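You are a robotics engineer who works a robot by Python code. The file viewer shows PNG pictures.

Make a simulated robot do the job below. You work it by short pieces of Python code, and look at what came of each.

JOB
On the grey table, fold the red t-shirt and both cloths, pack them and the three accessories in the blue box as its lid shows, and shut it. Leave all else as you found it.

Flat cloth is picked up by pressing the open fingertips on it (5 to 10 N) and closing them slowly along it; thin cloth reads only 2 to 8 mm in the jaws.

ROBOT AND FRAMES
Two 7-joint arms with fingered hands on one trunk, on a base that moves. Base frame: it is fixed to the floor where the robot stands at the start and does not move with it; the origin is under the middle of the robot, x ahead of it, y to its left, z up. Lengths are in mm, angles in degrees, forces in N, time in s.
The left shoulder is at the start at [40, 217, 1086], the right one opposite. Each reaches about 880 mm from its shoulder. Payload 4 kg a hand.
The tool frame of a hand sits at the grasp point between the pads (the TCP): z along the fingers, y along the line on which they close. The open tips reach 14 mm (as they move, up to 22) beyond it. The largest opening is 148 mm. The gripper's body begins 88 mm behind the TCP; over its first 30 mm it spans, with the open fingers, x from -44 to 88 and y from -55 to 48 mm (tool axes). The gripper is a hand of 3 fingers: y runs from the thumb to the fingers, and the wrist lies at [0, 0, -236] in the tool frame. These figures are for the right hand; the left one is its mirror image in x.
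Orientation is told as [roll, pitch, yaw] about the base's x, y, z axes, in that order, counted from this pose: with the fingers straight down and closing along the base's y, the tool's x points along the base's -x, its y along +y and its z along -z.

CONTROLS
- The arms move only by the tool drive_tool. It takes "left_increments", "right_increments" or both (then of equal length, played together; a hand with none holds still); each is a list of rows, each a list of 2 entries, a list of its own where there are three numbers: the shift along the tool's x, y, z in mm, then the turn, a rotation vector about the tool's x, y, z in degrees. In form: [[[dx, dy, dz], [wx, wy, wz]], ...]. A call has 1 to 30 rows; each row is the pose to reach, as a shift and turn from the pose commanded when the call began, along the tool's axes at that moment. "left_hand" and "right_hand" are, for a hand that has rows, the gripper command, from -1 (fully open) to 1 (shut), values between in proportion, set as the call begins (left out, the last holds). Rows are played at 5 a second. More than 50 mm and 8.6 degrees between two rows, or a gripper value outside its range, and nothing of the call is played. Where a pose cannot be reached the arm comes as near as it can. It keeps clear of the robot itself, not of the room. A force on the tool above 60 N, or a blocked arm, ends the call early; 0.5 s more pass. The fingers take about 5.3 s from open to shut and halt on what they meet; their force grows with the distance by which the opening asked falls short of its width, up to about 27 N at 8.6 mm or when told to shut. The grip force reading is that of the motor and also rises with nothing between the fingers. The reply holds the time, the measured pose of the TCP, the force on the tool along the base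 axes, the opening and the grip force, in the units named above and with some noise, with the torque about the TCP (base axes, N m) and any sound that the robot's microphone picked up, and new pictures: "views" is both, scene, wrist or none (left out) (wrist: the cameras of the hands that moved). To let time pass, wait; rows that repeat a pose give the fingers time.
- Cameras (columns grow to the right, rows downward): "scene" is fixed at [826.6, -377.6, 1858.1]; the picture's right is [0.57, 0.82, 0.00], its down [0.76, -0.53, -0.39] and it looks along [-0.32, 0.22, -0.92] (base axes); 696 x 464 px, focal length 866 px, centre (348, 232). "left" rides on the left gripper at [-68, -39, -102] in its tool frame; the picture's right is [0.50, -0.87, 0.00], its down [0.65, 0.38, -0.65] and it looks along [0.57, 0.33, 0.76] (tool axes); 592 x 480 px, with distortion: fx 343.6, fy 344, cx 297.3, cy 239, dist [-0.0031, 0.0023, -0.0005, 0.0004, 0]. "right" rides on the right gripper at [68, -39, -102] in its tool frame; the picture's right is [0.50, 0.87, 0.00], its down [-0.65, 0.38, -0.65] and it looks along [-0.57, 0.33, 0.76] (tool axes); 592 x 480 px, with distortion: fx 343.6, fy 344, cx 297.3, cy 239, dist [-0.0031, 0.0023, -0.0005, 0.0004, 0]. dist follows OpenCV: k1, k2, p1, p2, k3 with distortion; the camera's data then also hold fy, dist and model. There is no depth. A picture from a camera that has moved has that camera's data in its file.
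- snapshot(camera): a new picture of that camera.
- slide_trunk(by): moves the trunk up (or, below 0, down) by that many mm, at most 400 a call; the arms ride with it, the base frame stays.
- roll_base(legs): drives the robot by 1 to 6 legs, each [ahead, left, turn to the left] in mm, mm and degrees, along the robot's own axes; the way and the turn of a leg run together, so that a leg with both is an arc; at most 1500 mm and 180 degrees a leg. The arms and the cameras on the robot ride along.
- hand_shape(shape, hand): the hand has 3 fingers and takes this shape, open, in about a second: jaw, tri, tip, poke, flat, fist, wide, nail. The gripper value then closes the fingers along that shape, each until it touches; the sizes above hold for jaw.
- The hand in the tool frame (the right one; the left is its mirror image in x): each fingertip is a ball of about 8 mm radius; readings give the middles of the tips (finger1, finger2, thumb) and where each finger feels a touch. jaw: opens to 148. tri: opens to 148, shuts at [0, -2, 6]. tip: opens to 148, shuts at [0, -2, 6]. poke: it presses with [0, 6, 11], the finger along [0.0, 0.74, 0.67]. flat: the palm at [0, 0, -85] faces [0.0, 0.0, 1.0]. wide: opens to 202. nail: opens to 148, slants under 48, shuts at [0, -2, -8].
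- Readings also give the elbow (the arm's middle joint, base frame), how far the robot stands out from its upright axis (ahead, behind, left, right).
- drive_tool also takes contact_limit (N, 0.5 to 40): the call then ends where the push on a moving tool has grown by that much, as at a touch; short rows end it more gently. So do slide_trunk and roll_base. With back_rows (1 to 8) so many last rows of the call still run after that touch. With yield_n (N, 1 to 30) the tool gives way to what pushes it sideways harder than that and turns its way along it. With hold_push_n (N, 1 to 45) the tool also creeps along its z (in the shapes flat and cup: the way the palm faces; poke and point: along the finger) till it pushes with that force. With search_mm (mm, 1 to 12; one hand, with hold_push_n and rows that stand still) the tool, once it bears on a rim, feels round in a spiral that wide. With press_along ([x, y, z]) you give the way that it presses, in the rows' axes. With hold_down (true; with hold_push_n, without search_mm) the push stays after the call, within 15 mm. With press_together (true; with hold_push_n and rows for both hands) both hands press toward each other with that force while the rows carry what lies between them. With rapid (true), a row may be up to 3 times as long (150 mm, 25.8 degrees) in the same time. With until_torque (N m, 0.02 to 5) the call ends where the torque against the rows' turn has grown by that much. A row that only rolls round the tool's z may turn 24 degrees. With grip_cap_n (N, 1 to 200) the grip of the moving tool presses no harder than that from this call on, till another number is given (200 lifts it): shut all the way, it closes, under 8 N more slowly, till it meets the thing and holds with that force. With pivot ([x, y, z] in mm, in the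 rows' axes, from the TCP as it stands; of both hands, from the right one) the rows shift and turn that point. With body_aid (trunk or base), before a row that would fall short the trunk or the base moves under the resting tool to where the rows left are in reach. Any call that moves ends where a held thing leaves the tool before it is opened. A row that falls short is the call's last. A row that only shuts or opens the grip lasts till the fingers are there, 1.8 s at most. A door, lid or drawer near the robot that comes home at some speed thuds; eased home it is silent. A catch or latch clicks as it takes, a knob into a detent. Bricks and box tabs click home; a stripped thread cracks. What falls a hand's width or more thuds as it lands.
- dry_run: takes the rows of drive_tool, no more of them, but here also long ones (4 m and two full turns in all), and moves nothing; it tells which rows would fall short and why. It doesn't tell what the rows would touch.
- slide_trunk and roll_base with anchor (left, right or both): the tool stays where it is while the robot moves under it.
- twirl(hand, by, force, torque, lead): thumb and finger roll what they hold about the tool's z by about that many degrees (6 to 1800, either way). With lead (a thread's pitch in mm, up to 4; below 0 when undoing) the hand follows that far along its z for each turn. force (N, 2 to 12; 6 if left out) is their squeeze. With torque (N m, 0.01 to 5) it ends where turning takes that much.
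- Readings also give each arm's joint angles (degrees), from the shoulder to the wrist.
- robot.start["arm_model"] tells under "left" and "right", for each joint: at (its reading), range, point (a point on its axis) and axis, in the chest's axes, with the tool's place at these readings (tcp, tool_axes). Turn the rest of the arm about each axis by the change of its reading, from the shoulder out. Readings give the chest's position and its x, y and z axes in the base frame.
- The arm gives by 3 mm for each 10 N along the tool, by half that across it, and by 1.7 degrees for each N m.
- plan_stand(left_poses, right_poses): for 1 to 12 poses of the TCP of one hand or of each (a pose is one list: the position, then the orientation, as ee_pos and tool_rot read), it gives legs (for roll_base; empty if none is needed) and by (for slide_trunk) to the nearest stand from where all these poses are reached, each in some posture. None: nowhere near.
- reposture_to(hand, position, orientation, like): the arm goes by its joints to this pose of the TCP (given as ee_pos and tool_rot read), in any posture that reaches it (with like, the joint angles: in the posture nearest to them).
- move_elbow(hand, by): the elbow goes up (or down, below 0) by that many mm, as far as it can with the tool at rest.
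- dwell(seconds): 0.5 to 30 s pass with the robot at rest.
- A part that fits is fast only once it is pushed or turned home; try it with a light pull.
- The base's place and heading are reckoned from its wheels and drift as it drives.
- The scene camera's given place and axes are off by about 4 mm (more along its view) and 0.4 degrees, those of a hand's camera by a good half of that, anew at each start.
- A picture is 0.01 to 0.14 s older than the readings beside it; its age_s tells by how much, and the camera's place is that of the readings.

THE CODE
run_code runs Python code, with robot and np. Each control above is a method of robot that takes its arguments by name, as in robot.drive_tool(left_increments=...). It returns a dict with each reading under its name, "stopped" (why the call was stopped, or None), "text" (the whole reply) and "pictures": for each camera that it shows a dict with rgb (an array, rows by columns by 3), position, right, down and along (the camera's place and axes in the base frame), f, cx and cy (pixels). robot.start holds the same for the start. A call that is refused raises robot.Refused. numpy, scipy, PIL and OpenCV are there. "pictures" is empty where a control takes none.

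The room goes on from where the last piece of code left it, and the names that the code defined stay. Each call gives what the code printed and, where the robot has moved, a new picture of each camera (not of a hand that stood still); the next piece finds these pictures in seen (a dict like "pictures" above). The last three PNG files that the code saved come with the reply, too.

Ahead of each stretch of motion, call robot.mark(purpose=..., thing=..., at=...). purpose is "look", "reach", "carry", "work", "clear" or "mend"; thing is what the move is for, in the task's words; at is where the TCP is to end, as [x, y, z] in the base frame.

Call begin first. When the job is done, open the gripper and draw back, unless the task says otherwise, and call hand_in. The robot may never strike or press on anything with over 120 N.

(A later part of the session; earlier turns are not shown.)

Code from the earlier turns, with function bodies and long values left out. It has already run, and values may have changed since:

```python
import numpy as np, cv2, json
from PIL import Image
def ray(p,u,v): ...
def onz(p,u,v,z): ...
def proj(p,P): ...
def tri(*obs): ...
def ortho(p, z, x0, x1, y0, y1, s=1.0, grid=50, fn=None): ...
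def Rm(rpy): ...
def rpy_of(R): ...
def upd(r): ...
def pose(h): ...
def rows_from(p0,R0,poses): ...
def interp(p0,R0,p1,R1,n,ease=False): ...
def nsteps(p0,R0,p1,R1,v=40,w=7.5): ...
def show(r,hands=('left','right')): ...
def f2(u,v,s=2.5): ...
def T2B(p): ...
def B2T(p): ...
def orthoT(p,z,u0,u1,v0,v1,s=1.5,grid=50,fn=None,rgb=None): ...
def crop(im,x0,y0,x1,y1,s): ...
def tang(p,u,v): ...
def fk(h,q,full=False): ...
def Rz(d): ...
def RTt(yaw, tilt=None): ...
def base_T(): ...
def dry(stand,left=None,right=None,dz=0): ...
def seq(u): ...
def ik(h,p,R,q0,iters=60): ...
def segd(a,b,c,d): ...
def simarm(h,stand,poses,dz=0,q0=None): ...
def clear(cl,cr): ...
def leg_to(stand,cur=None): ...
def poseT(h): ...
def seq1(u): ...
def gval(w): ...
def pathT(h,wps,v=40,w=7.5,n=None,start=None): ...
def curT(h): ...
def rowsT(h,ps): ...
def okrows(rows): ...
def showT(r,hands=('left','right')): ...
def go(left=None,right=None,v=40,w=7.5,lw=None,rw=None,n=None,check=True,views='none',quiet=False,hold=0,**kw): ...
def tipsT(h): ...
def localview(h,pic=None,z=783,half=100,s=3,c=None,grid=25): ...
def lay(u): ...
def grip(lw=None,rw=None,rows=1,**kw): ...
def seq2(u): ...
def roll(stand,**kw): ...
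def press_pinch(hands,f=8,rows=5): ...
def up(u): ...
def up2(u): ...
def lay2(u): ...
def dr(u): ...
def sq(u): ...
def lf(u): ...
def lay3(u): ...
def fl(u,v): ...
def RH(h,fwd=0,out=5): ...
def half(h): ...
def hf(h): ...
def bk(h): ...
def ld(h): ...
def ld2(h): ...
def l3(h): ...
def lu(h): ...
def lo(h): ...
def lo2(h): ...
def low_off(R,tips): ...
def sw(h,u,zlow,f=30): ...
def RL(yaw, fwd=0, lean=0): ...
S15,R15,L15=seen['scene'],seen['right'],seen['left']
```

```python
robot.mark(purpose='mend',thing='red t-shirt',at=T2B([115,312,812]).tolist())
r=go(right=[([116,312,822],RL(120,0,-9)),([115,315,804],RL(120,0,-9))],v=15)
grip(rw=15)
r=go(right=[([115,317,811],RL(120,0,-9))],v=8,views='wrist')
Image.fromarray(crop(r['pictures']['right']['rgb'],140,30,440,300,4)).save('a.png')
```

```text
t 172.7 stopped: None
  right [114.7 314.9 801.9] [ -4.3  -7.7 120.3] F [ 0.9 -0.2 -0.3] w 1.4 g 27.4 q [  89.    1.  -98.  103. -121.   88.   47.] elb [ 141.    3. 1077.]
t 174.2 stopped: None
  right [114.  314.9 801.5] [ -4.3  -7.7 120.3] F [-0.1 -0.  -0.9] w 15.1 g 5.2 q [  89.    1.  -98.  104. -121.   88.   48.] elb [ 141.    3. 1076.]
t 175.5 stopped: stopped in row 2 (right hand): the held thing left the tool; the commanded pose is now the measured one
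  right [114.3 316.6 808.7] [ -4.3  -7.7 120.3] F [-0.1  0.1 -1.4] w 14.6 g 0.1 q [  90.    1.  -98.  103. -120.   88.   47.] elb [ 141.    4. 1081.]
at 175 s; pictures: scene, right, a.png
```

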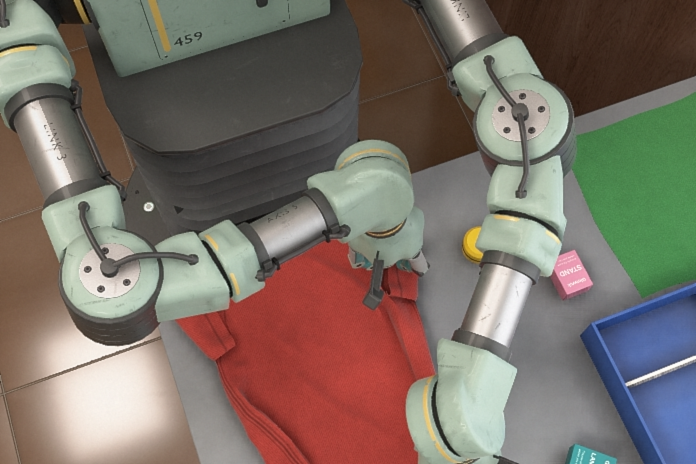

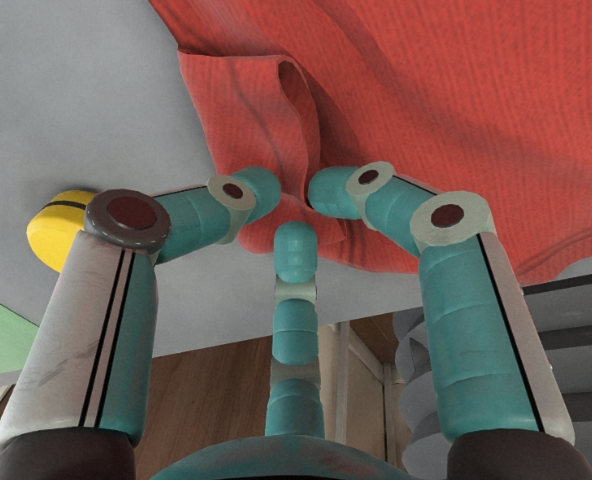

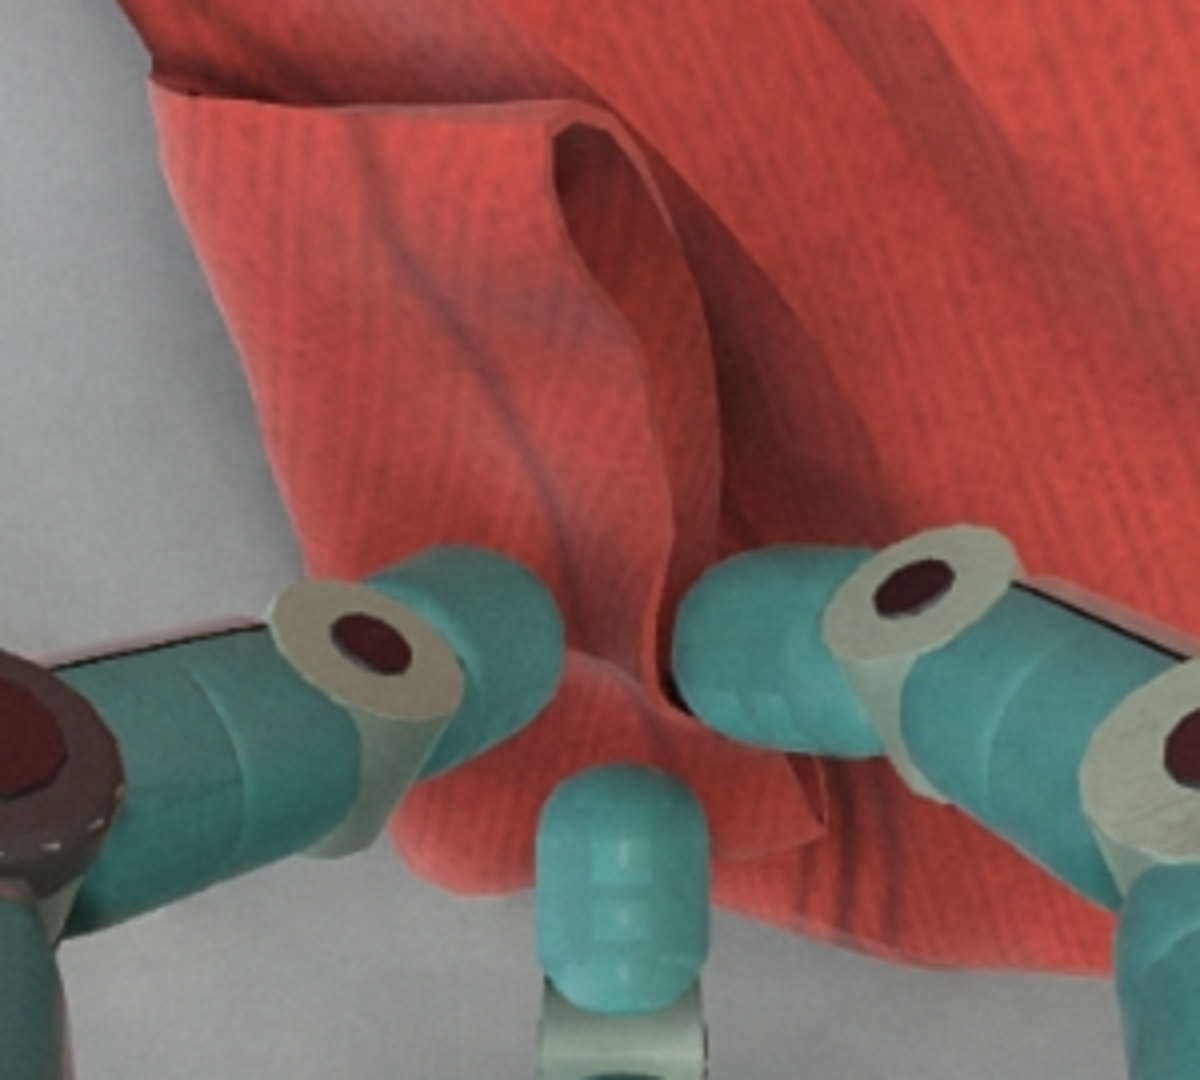

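```python
r=go(right=[([117,319,805.5],RL(120,0,-9))],v=8)
grip(rw=0,rows=2)
r=go(right=[([118,314,828],RL(120,0,-10)),([122,298,858],RL(120,0,-12))],v=14,views='both')
```

```text
t 176.1 stopped: None
  right [116.9 318.5 805.5] [ -4.2  -7.7 120.4] F [-0.4  0.3 -0.9] w 15.4 g 0.0 q [  89.    0.  -98.  102. -120.   88.   47.] elb [ 140.    6. 1079.]
t 177.9 stopped: None
  right [117.  318.6 805.5] [ -4.3  -7.7 120.4] F [-0.4  0.2 -0.7] w 0.0 g 26.8 q [  89.    0.  -98.  102. -120.   88.   47.] elb [ 140.    6. 1079.]
t 179.5 stopped: None
  right [121.6 297.8 858.1] [ -5.8 -10.2 120.6] F [ 0.3  0.1 -2.4] w 0.0 g 27.2 q [  94.    6.  -93.  107. -116.   89.   45.] elb [ 141.  -29. 1108.]
at 180 s; pictures: scene, right
```

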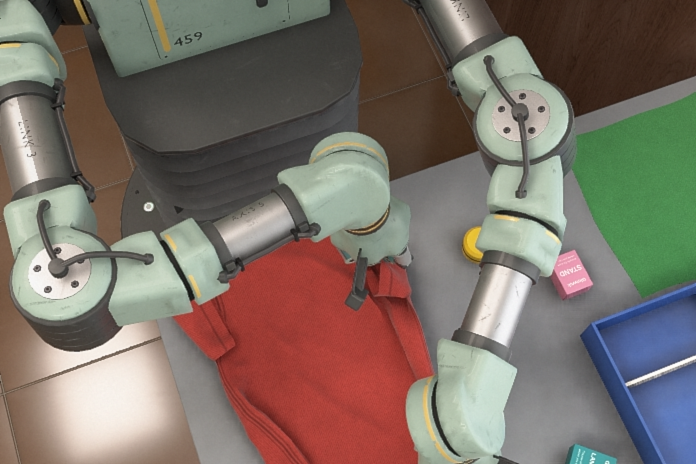

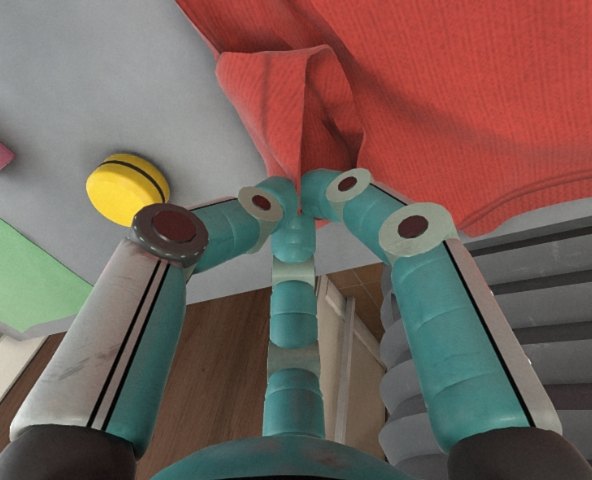

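```python
print(B2T(onz(seen['scene'],217,361,784)))
robot.mark(purpose='work',thing='red t-shirt',at=T2B([146,175,820]).tolist())
r=go(left=[([391,262,848],RL(75,10,-10)),([389,228,840],RL(75,15,-15)),([388,205,820],RL(75,18,-18))],right=[([130,270,880],RL(120,6,-16)),([140,220,870],RL(120,14,-20)),([146,182,830],RL(120,18,-22))],v=14,w=5,views='both')
P=r['pictures']
Image.fromarray(orthoT(P['scene'],788,-30,450,-40,440,2.2,25)).save('a.png')
```

```text
[159.2  55.6 784. ]
t 183.0 stopped: None
  left [388.  203.3 818.7] [-13.5 -21.4  80.2] F [-0.2  1.2  0.4] w 0.0 g 26.9 q [  94.   -8. -114.   50. -124.   96.   19.] elb [ 133.  333. 1102.]
  right [146.3 180.8 829.5] [-26.7  -8.7 125.6] F [ 0.3  0.7 -1.7] w 0.0 g 27.0 q [  88.   31.  -98.  133. -144.   79.   52.] elb [ 103. -182. 1072.]
at 183 s; pictures: scene, right, left, a.png
```

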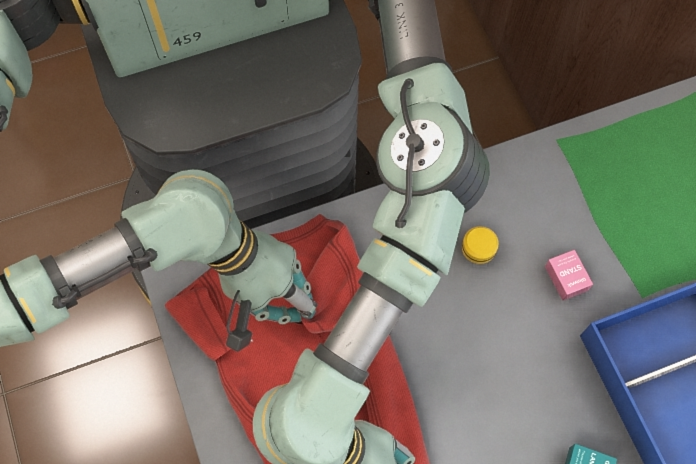

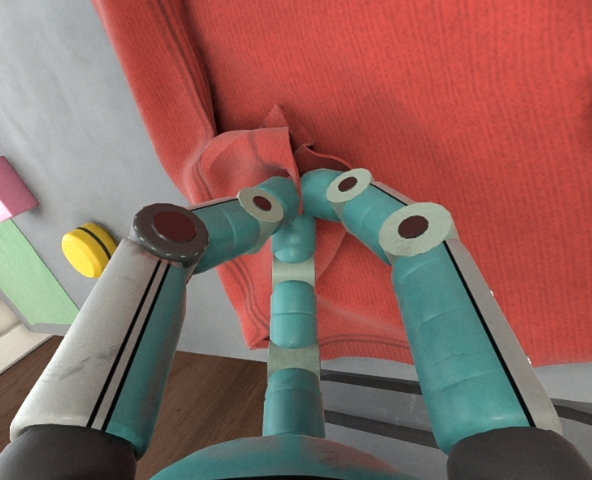

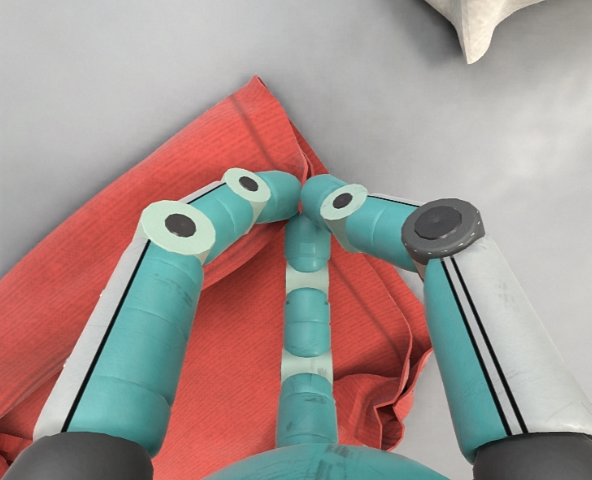

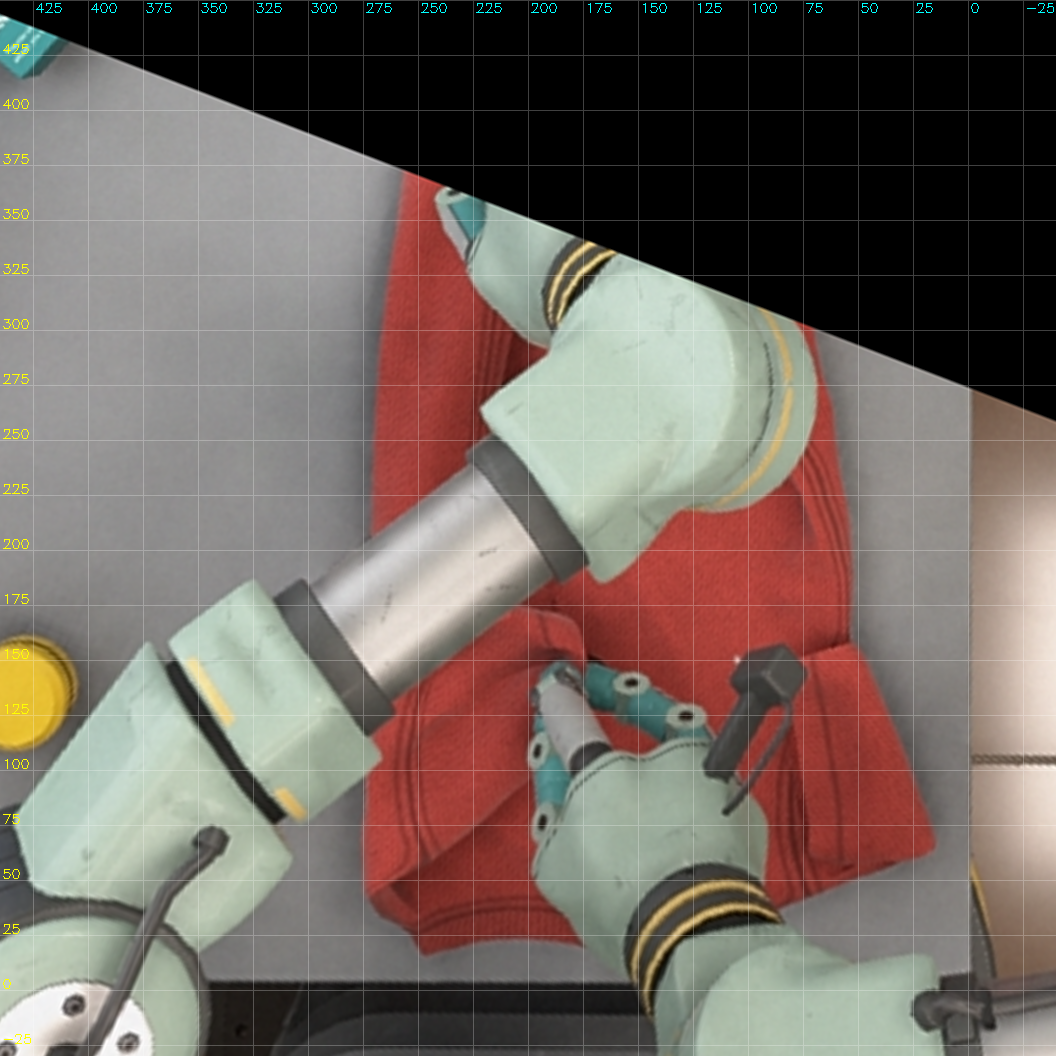

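```python
r=go(left=[([388,202,807],RL(75,18,-18))],right=[([145,183,812],RL(120,18,-22))],v=10)
robot.mark(purpose='clear',thing='red t-shirt',at=T2B([145,150,880]).tolist())
grip(24,24)
r=go(left=[([385,200,835],RL(75,16,-14)),([345,300,930],RL(70,10,5))],right=[([143,178,840],RL(120,16,-20)),([150,30,920],RL(115,8,-10))],v=28,views='both')
P=r['pictures']
Image.fromarray(orthoT(P['scene'],788,-30,450,-40,440,2.2,25)).save('a.png')
orthoT(P['left'],788,200,480,20,340,3,25,fn='b.png');
```

```text
t 185.0 stopped: None
  left [387.8 201.7 805.8] [-13.5 -21.4  80.2] F [ 0.8  1.4 -0.1] w 0.0 g 26.5 q [  93.   -9. -115.   48. -124.   95.   19.] elb [ 133.  331. 1093.]
  right [145.4 182.1 811.6] [-26.7  -8.7 125.6] F [ 0.4 -0.1 -1.4] w 0.0 g 27.5 q [  86.   30. -100.  132. -146.   79.   52.] elb [ 104. -180. 1058.]
t 186.2 stopped: None
  left [387.9 201.9 805.9] [-13.5 -21.4  80.2] F [ 1.   1.5 -0.2] w 24.0 g 0.0 q [  93.   -9. -115.   48. -124.   95.   19.] elb [ 133.  331. 1093.]
  right [144.8 182.6 811.5] [-26.7  -8.7 125.6] F [-0.   0.2 -1.5] w 25.9 g 0.3 q [  86.   30. -100.  132. -147.   79.   53.] elb [ 104. -180. 1058.]
t 188.3 stopped: None
  left [345.4 300.7 928.8] [-10.9   1.3  69.3] F [-0.6 -0.9 -0.9] w 23.5 g 0.1 q [ 104.   23. -100.   79. -110.   93.    6.] elb [ 113.  530. 1166.]
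  right [149.8  29.9 919.4] [-11.6  -5.8 116.2] F [ 0.1  0.8 -0.7] w 25.9 g 0.1 q [ 105.   49.  -95.  128. -112.   92.   26.] elb [  28. -278. 1152.]
at 188 s; pictures: scene, right, left, a.png, b.png
```

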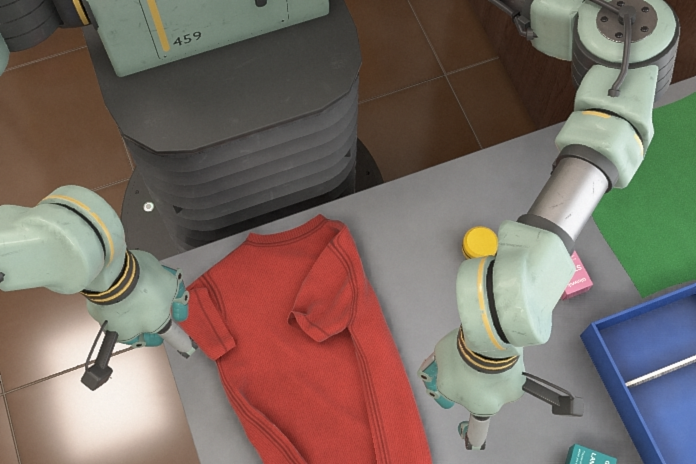

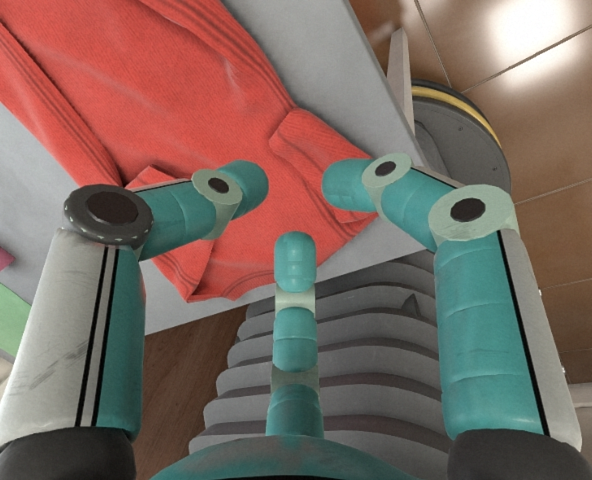

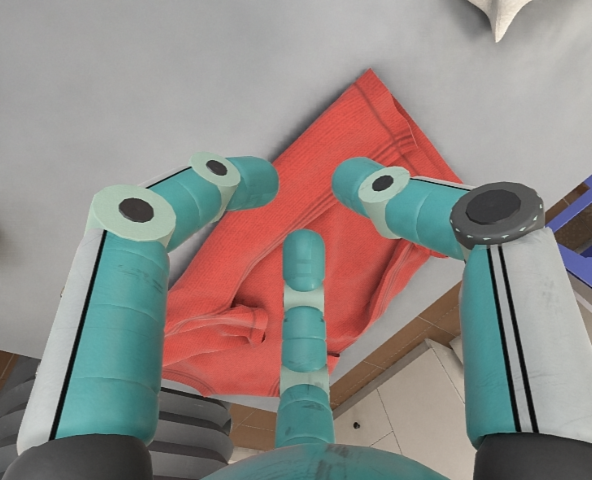

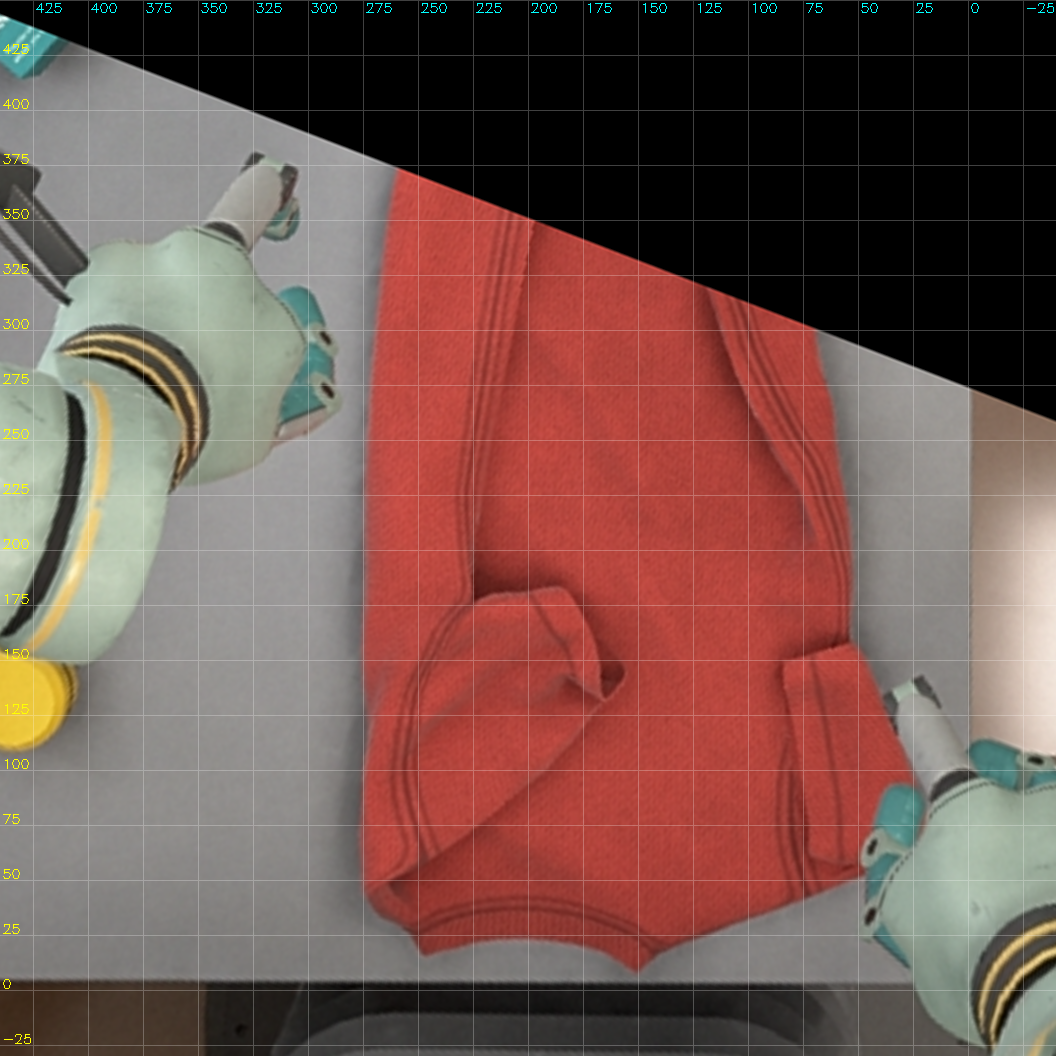

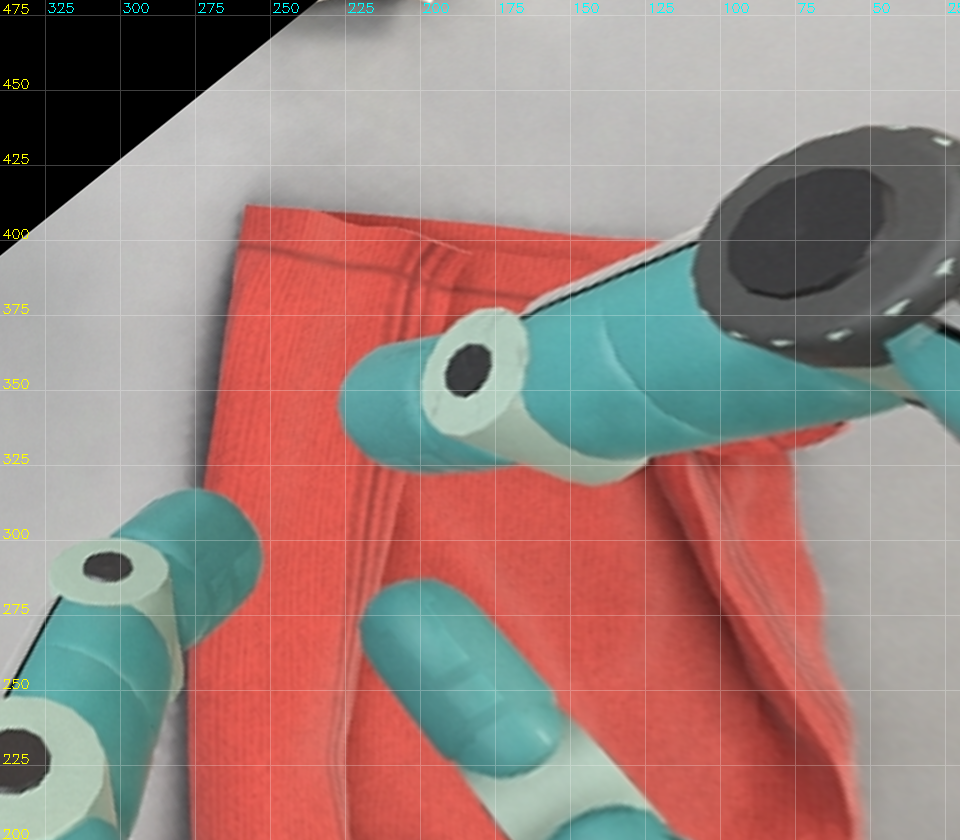

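```python
robot.mark(purpose='reach',thing='red t-shirt',at=T2B([106,66,800]).tolist())
r=go(left=[([338,125,862],RL(60,14,12))],right=[([106,66,850],RL(60,0,0))],lw=36,rw=32,v=28,views='both')
P=r['pictures'];L16,R16=P['left'],P['right']
Image.fromarray(np.hstack([localview('left',P['left'],z=798),localview('right',P['right'],z=790)])).save('a.png')
Image.fromarray(crop(L16['rgb'],170,20,470,260,4)).save('b.png')
```

```text
t 190.7 stopped: None
  left [338.2 125.6 861.5] [-17.8   3.1  58.1] F [ 0.2  0.1 -0.5] w 35.1 g 0.0 q [  94.    5.  -97.   73. -115.   81.   14.] elb [ 141.  417. 1112.]
  right [106.2  66.  849.5] [-0.1 -0.1 59.8] F [ 1.  -0.3 -0.5] w 32.9 g 0.1 q [  94.   36.  -96.  130. -122.  103.   91.] elb [  87. -212. 1110.]
at 191 s; pictures: scene, right, left, a.png, b.png
```

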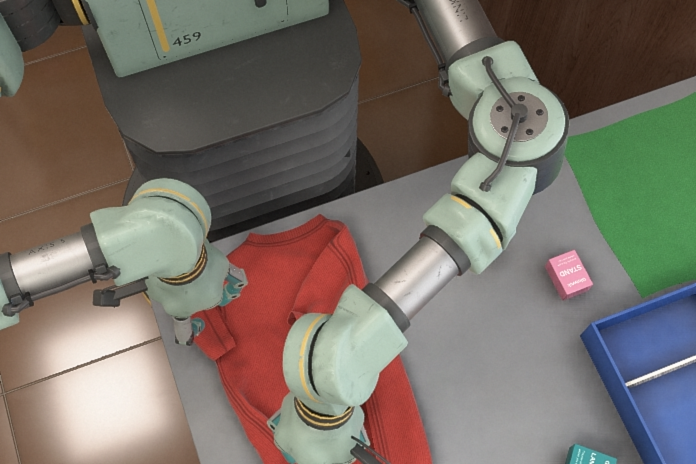

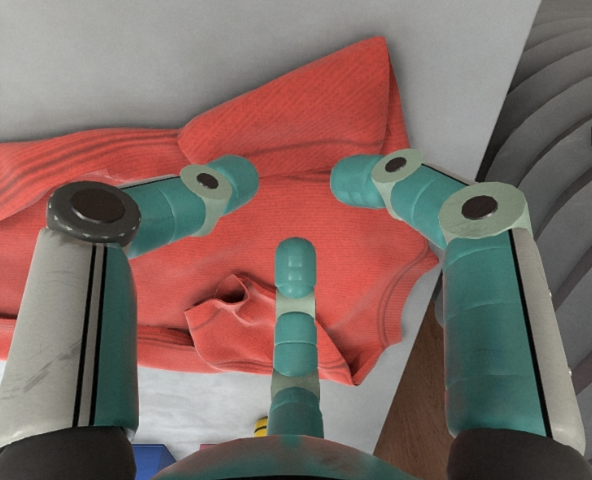

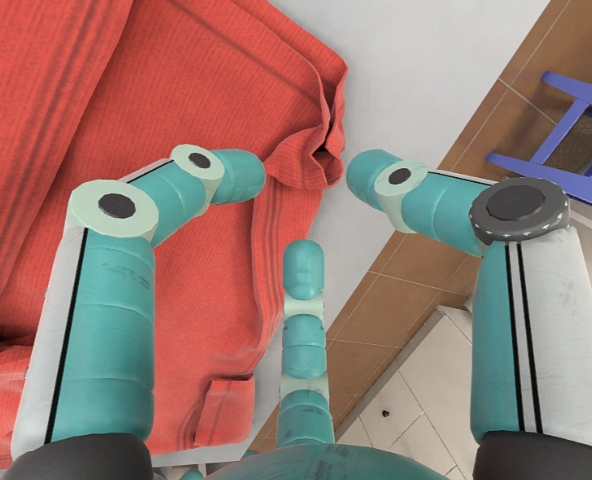

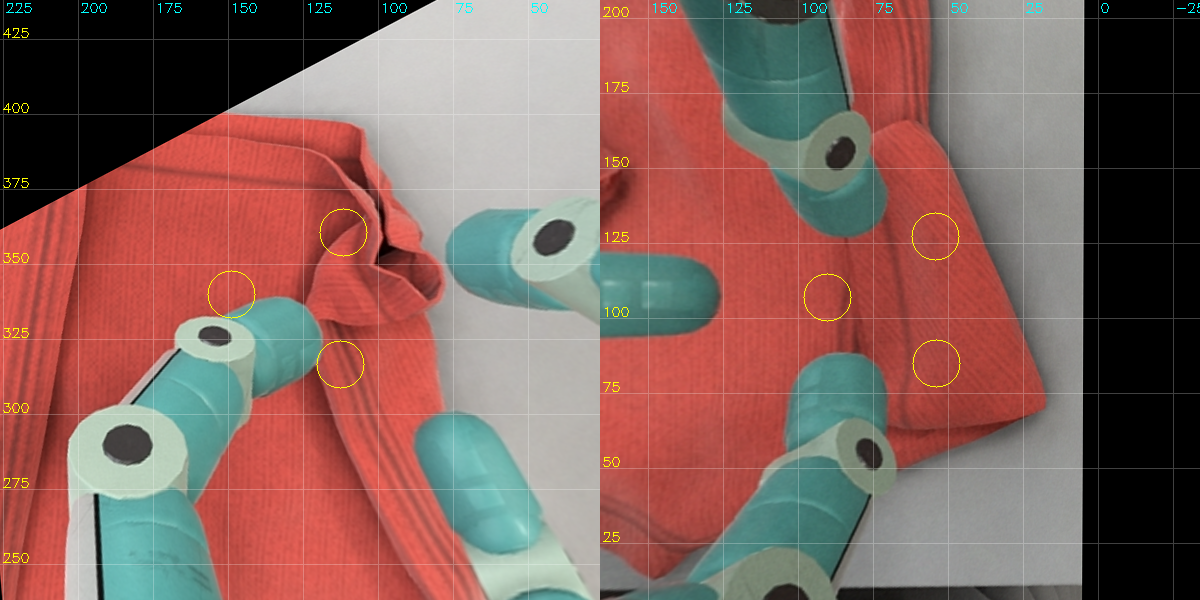

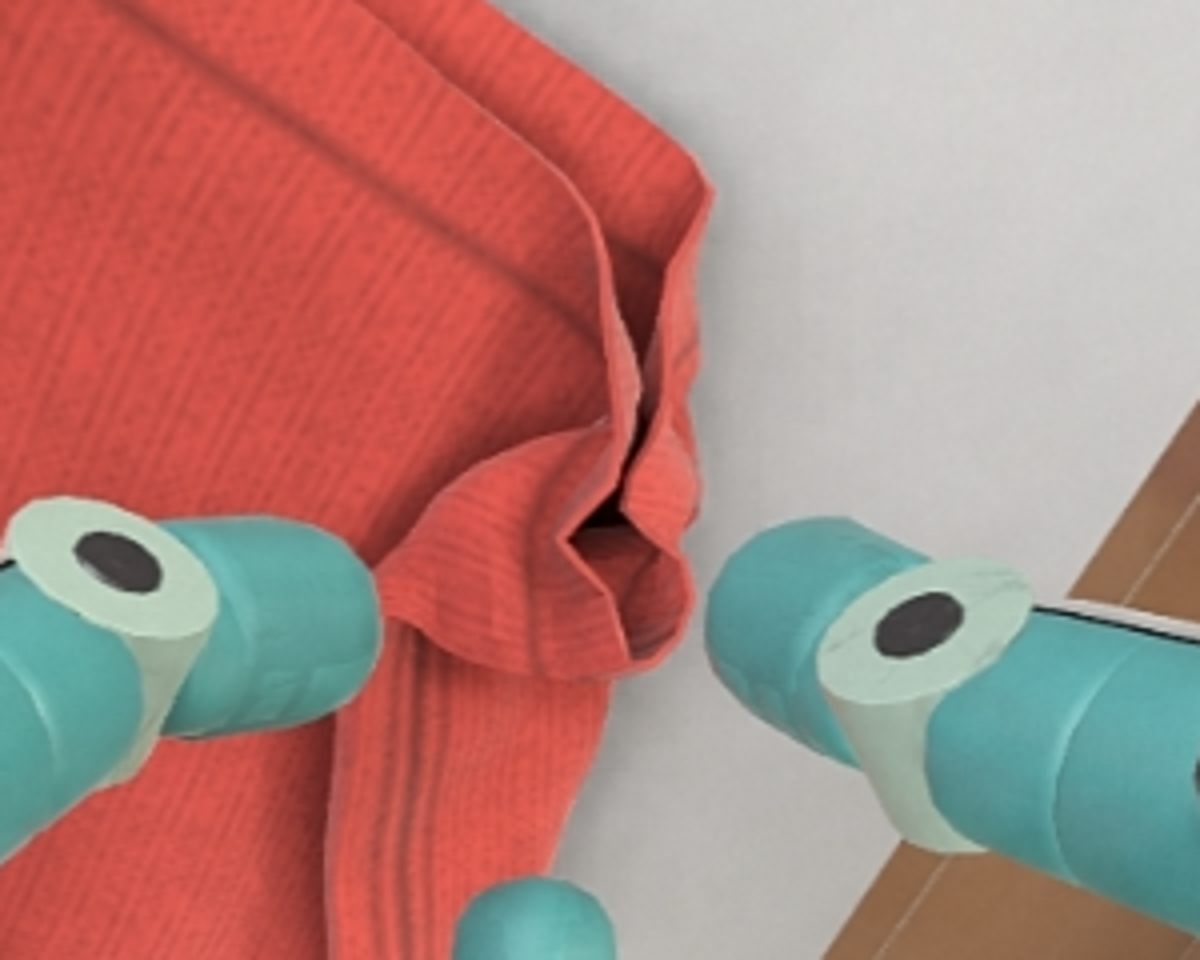

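```python
c1=np.array([345.4,300.7,928.8])+RL(70,10,5)@[-68,-39,-102]; c2=B2T(L16['position'])
def tri_pts(*prs):
    A=np.zeros((3,3));b=np.zeros(3)
    for o,p in prs:
        d=np.array(p,float)-o;d/=np.linalg.norm(d);M=np.eye(3)-np.outer(d,d);A+=M;b+=M@o
    return np.linalg.solve(A,b)
print(c1,c2,tri_pts((c1,[338,57,788]),(c2,[338,80,798])))
for uv in [(329,188),(343,168),(312,155),(348,67)]: print(uv,[B2T(onz(L16,*uv,z)) for z in (785,800,815,830)])
```

```text
[ 387.5  360.  1034.9] [382.1 184.7 966.2] [343.2  91.5 816.3]
(329, 188) [array([332.7,  73.1, 785. ]), array([336.7,  82.4, 800. ]), array([340.8,  91.6, 815. ]), array([344.9, 100.8, 830. ])]
(343, 168) [array([347.4,  71.3, 785. ]), array([350.3,  80.7, 800. ]), array([353.2,  90.1, 815. ]), array([356. ,  99.5, 830. ])]
(312, 155) [array([347.3,  94.2, 785. ]), array([350.2, 101.7, 800. ]), array([353.1, 109.2, 815. ]), array([355.9, 116.7, 830. ])]
(348, 67) [array([396.1,  98.8, 785. ]), array([394.9, 105.9, 800. ]), array([393.7, 113. , 815. ]), array([392.6, 120.1, 830. ])]
at 191 s; pictures: none, as the robot has not moved
```

```python
r=go(left=[([345,103,835],RL(60,10,10)),([345,101,813],RL(60,10,10))],right=[([107,69,799.3],RL(60,0,0))],v=13)
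robot.mark(purpose='work',thing='red t-shirt',at=T2B([107,69,799]).tolist())
r=grip(0,0,rows=2,views='both'); print(r['left_fingertips'],r['right_fingertips'])
```

```text
t 192.1 stopped: None
  left [344.8 100.8 812.2] [-13.8   3.9  58.8] F [ 0.1 -0.5 -0.7] w 35.1 g 0.1 q [  90.   -2.  -99.   59. -113.   81.    8.] elb [ 139.  371. 1080.]
  right [107.2  68.7 799.2] [-0.1 -0.1 59.9] F [ 0.2 -0.4  0.8] w 33.2 g 0.0 q [  89.   35.  -99.  129. -128.  100.   93.] elb [  90. -207. 1075.]
t 194.4 stopped: None
  left [344.6 100.6 812.2] [-13.8   3.9  58.8] F [ 0.1 -0.4 -0.6] w 0.0 g 27.3 q [  89.   -2.  -99.   59. -113.   81.    8.] elb [ 139.  371. 1080.]
  right [107.2  68.7 799.7] [-0.1 -0.1 59.9] F [ 0.5 -0.6  2.1] w 0.0 g 26.8 q [  89.   35.  -99.  129. -128.  100.   93.] elb [  90. -207. 1076.]
[[-7.1, 5.2, 7.6], [8.5, 6.4, 7.1], [-0.2, -6.1, 6.8]] [[8.3, 6.1, 6.7], [-7.4, 5.4, 8.2], [0.3, -7.0, 7.2]]
at 194 s; pictures: scene, right, left
```

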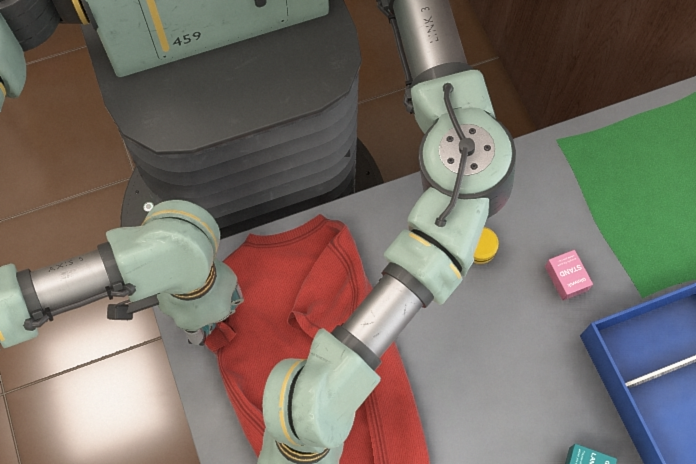

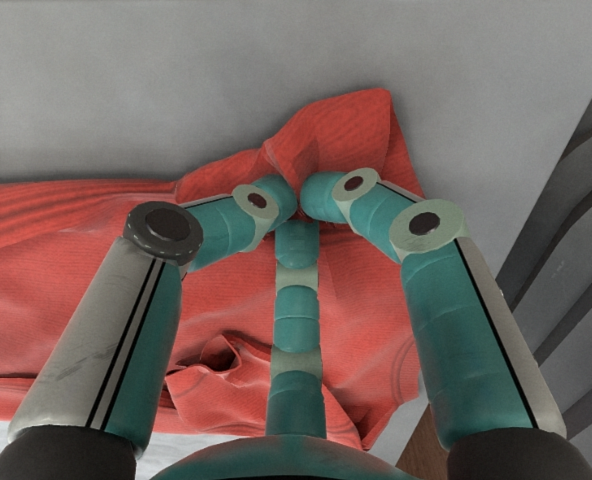

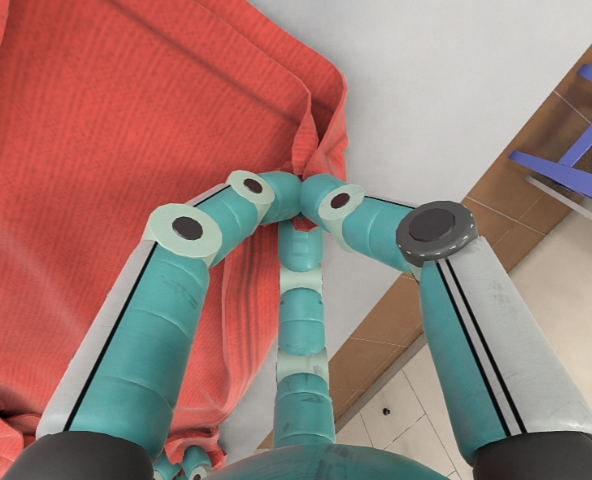

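```python
r=go(left=[([362,112,835],RL(60,11,14))],right=[([109,72,825],RL(60,0,0)),([114,88,858],RL(60,4,4))],v=14,views='both')
```

```text
t 199.7 stopped: None
  left [362.1 112.3 833.3] [-16.3   6.6  57.8] F [-0.3 -0.9 -1.1] w 0.0 g 27.1 q [  90.    1.  -96.   58. -111.   79.    4.] elb [ 141.  387. 1086.]
  right [113.9  87.9 857.3] [-5.2  1.4 59.8] F [ 0.3  0.2 -1.2] w 0.0 g 27.3 q [  97.   29.  -96.  129. -125.  107.   95.] elb [ 106. -173. 1123.]
at 200 s; pictures: scene, right, left
```

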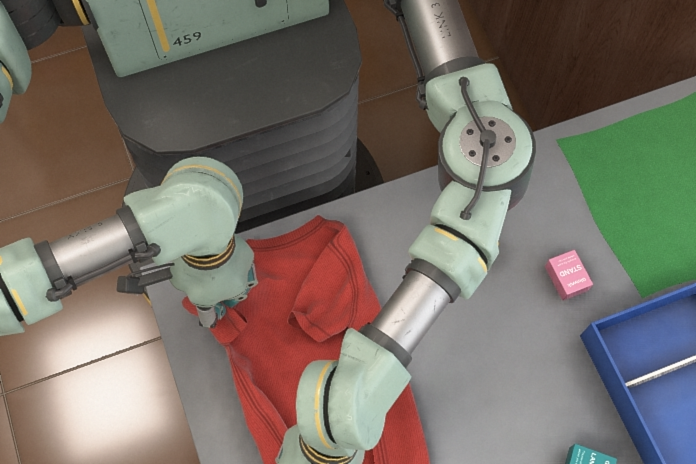

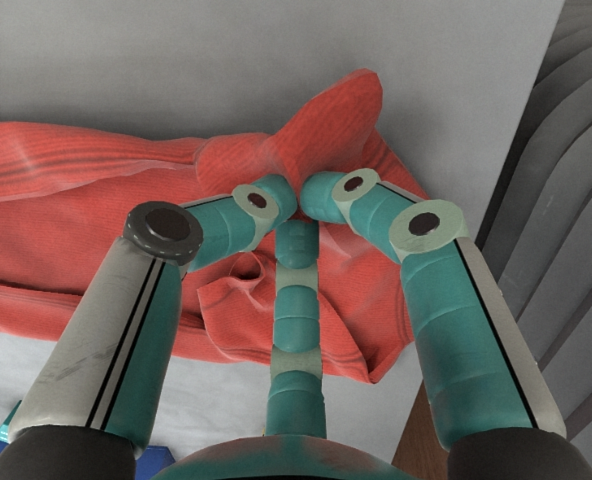

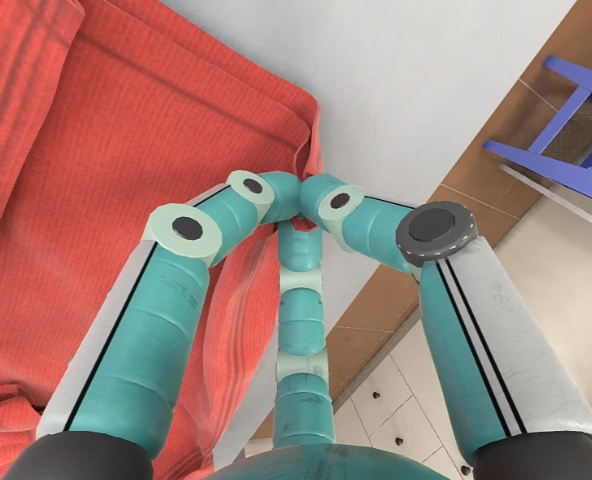

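```python
S17,R17=seen['scene'],seen['right']
Image.fromarray(np.hstack([crop(R17['rgb'],150,40,450,270,3.4)[:780],crop(S17['rgb'],150,250,290,380,6)])).save('a.png')
for a,b in [((374,70),(183,303)),((197,141),(227,347))]:
    X,e=tri((R17,*a),(S17,*b));print(B2T(X),e)
```

```text
[ 88.9  41.2 834.5] [0.1, 0.1]
[159.   73.4 822.9] [1.2, 1.2]
at 200 s; pictures: a.png
```

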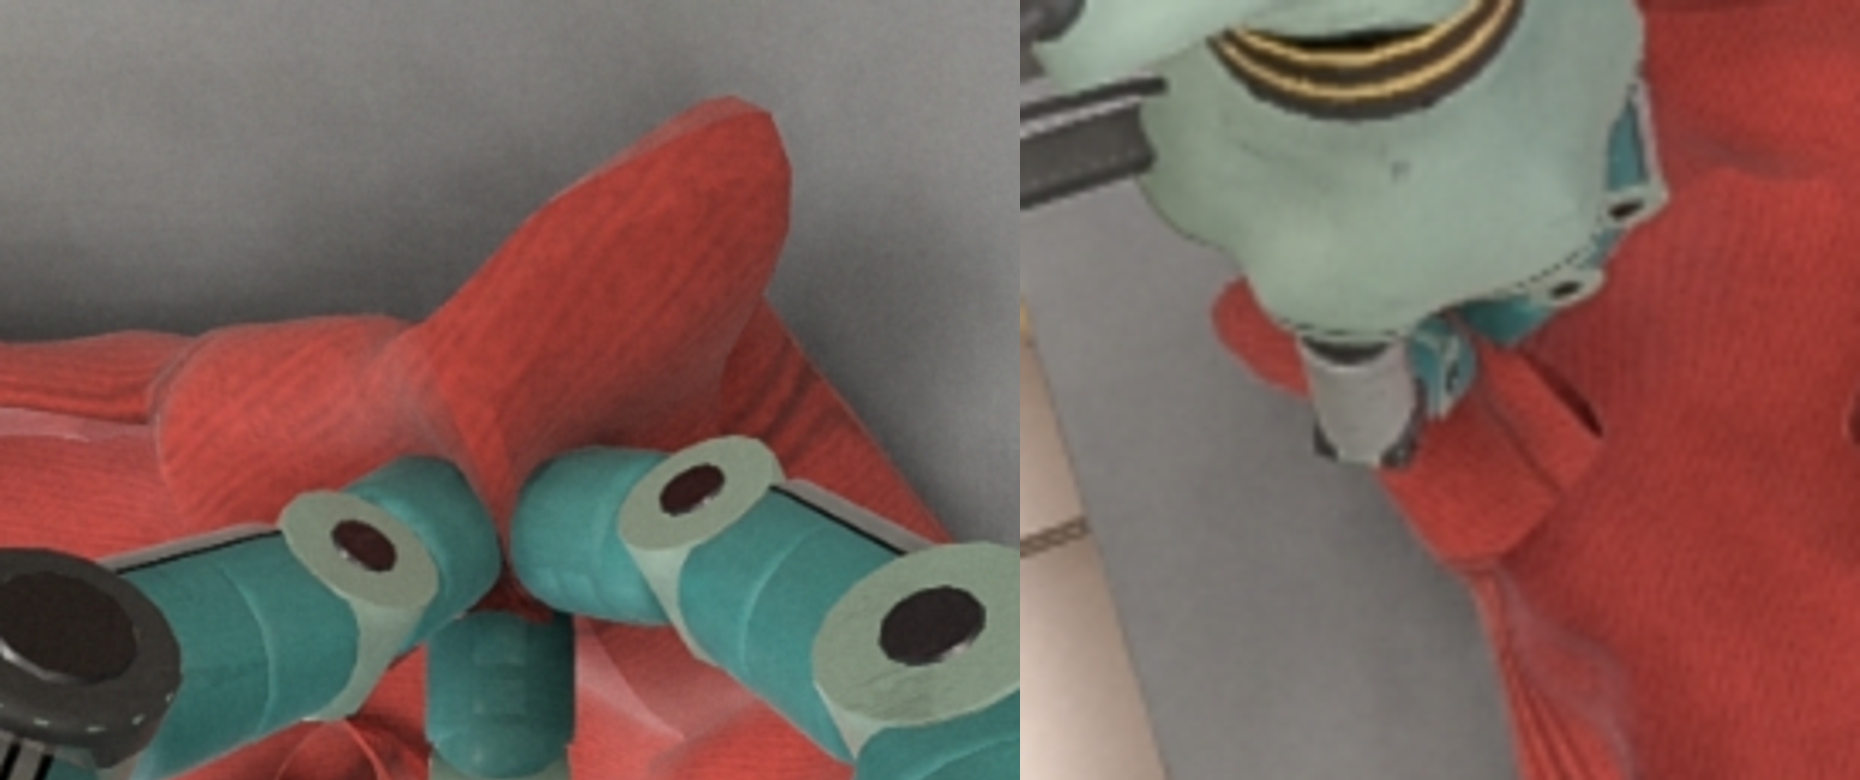

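```python
robot.mark(purpose='work',thing='red t-shirt',at=T2B([137,185,825]).tolist())
r=go(left=[([378,132,836],RL(60,13,18)),([384,143,826],RL(60,14,20))],right=[([124,120,882],RL(60,8,4)),([134,165,865],RL(60,12,4))],v=14,views='both')
P=r['pictures']
Image.fromarray(orthoT(P['scene'],790,-30,450,-40,440,2.2,25)).save('a.png')
```

```text
t 202.0 stopped: None
  left [384.1 143.5 825.3] [-22.3   9.6  55.4] F [-0.5 -0.6 -1.6] w 0.0 g 27.0 q [  87.    8.  -93.   62. -110.   72.    2.] elb [ 140.  433. 1067.]
  right [134.3 165.1 864.8] [-12.3  -2.6  59.8] F [ 0.8 -0.  -1.4] w 0.0 g 26.2 q [  98.   16.  -97.  124. -132.  109.  103.] elb [ 132.  -91. 1134.]
at 202 s; pictures: scene, right, left, a.png
```

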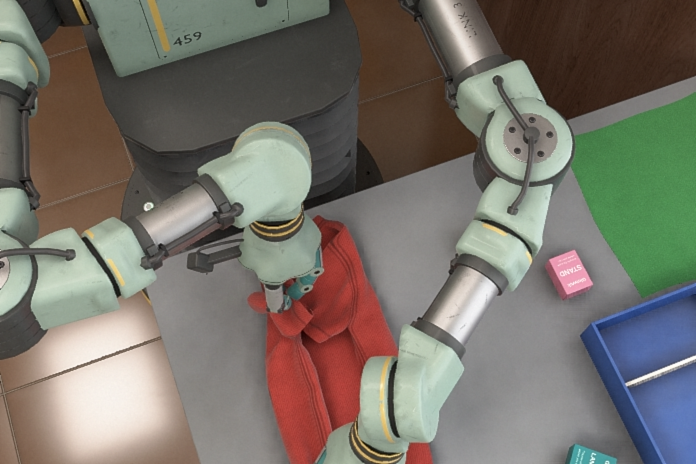

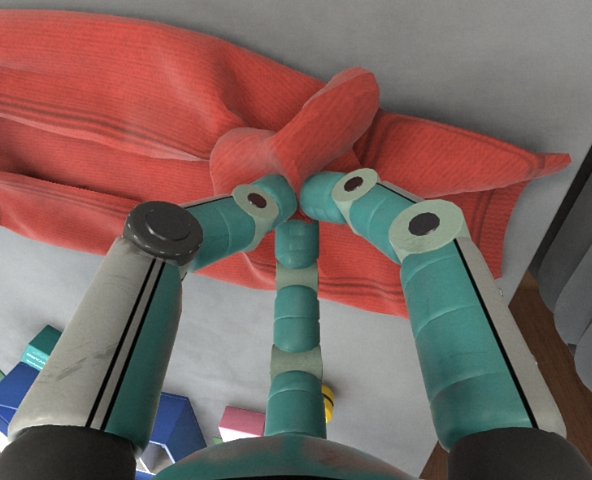

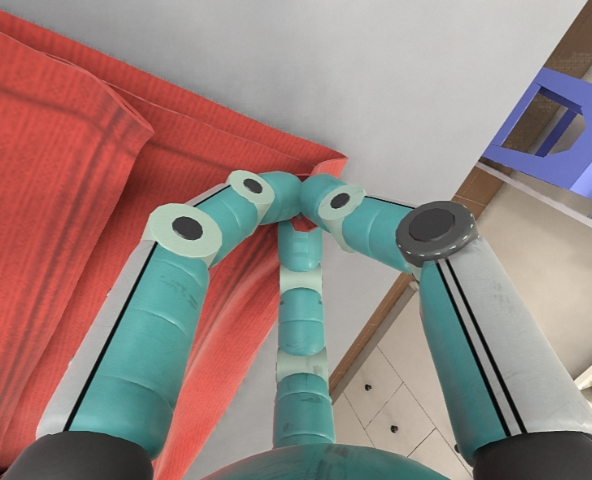

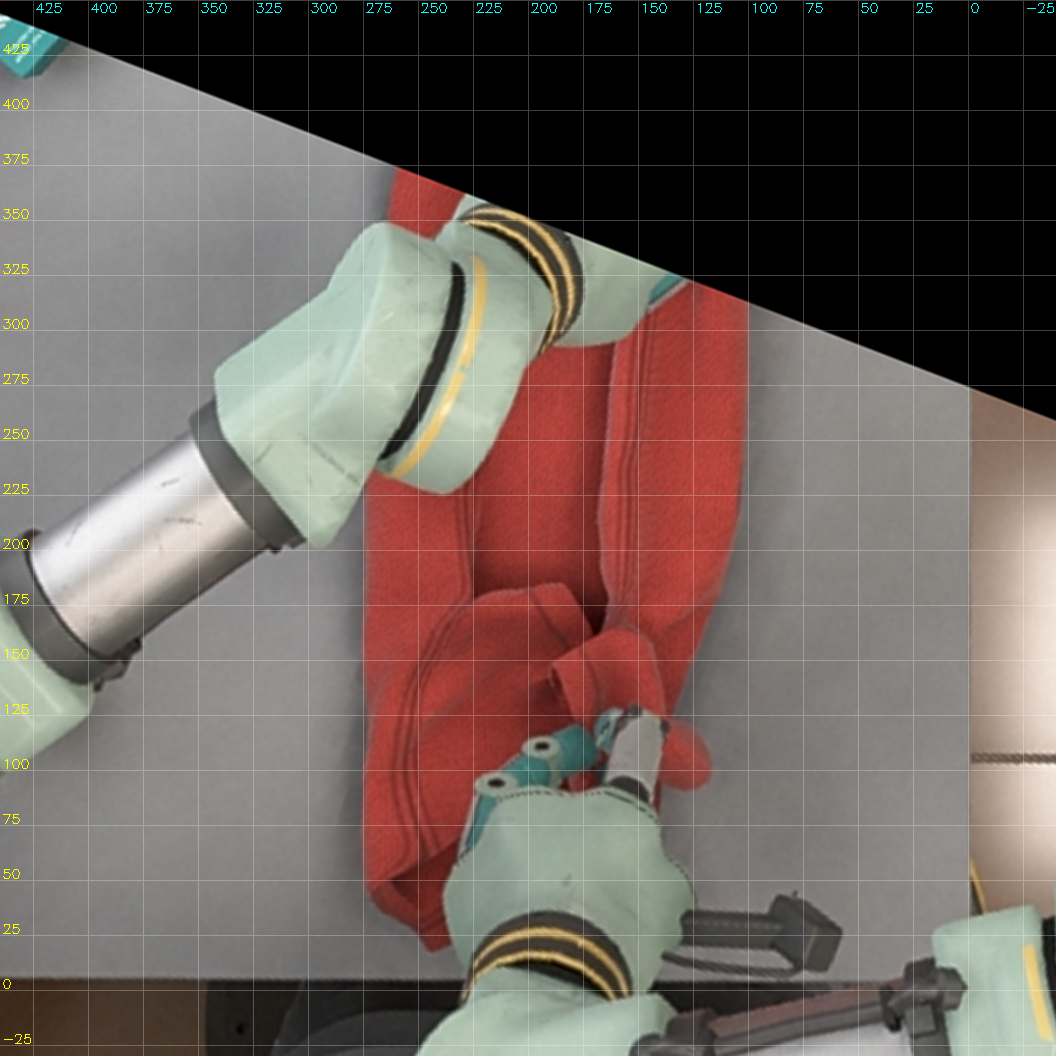

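```python
robot.mark(purpose='mend',thing='red t-shirt',at=T2B([118,140,815]).tolist())
r=go(left=[([387,146,810],RL(60,14,20))],right=[([124,125,852],RL(60,8,4)),([118,122,832],RL(60,6,6)),([118,138,816],RL(60,6,10))],v=12,views='both')
P=r['pictures']
Image.fromarray(orthoT(P['scene'],790,-30,450,-40,440,2.2,25)).save('a.png')
```

```text
t 204.4 stopped: None
  left [387.3 146.7 808.8] [-22.3   9.6  55.4] F [-0.4 -1.2 -1.2] w 0.0 g 27.0 q [  85.    8.  -93.   61. -110.   71.    1.] elb [ 140.  431. 1056.]
  right [117.4 138.1 815.5] [-10.1   5.3  59.1] F [ 0.7 -0.3 -0.7] w 0.0 g 27.1 q [  94.   16. -102.  122. -132.  110.  102.] elb [ 134.  -92. 1104.]
at 204 s; pictures: scene, right, left, a.png
```

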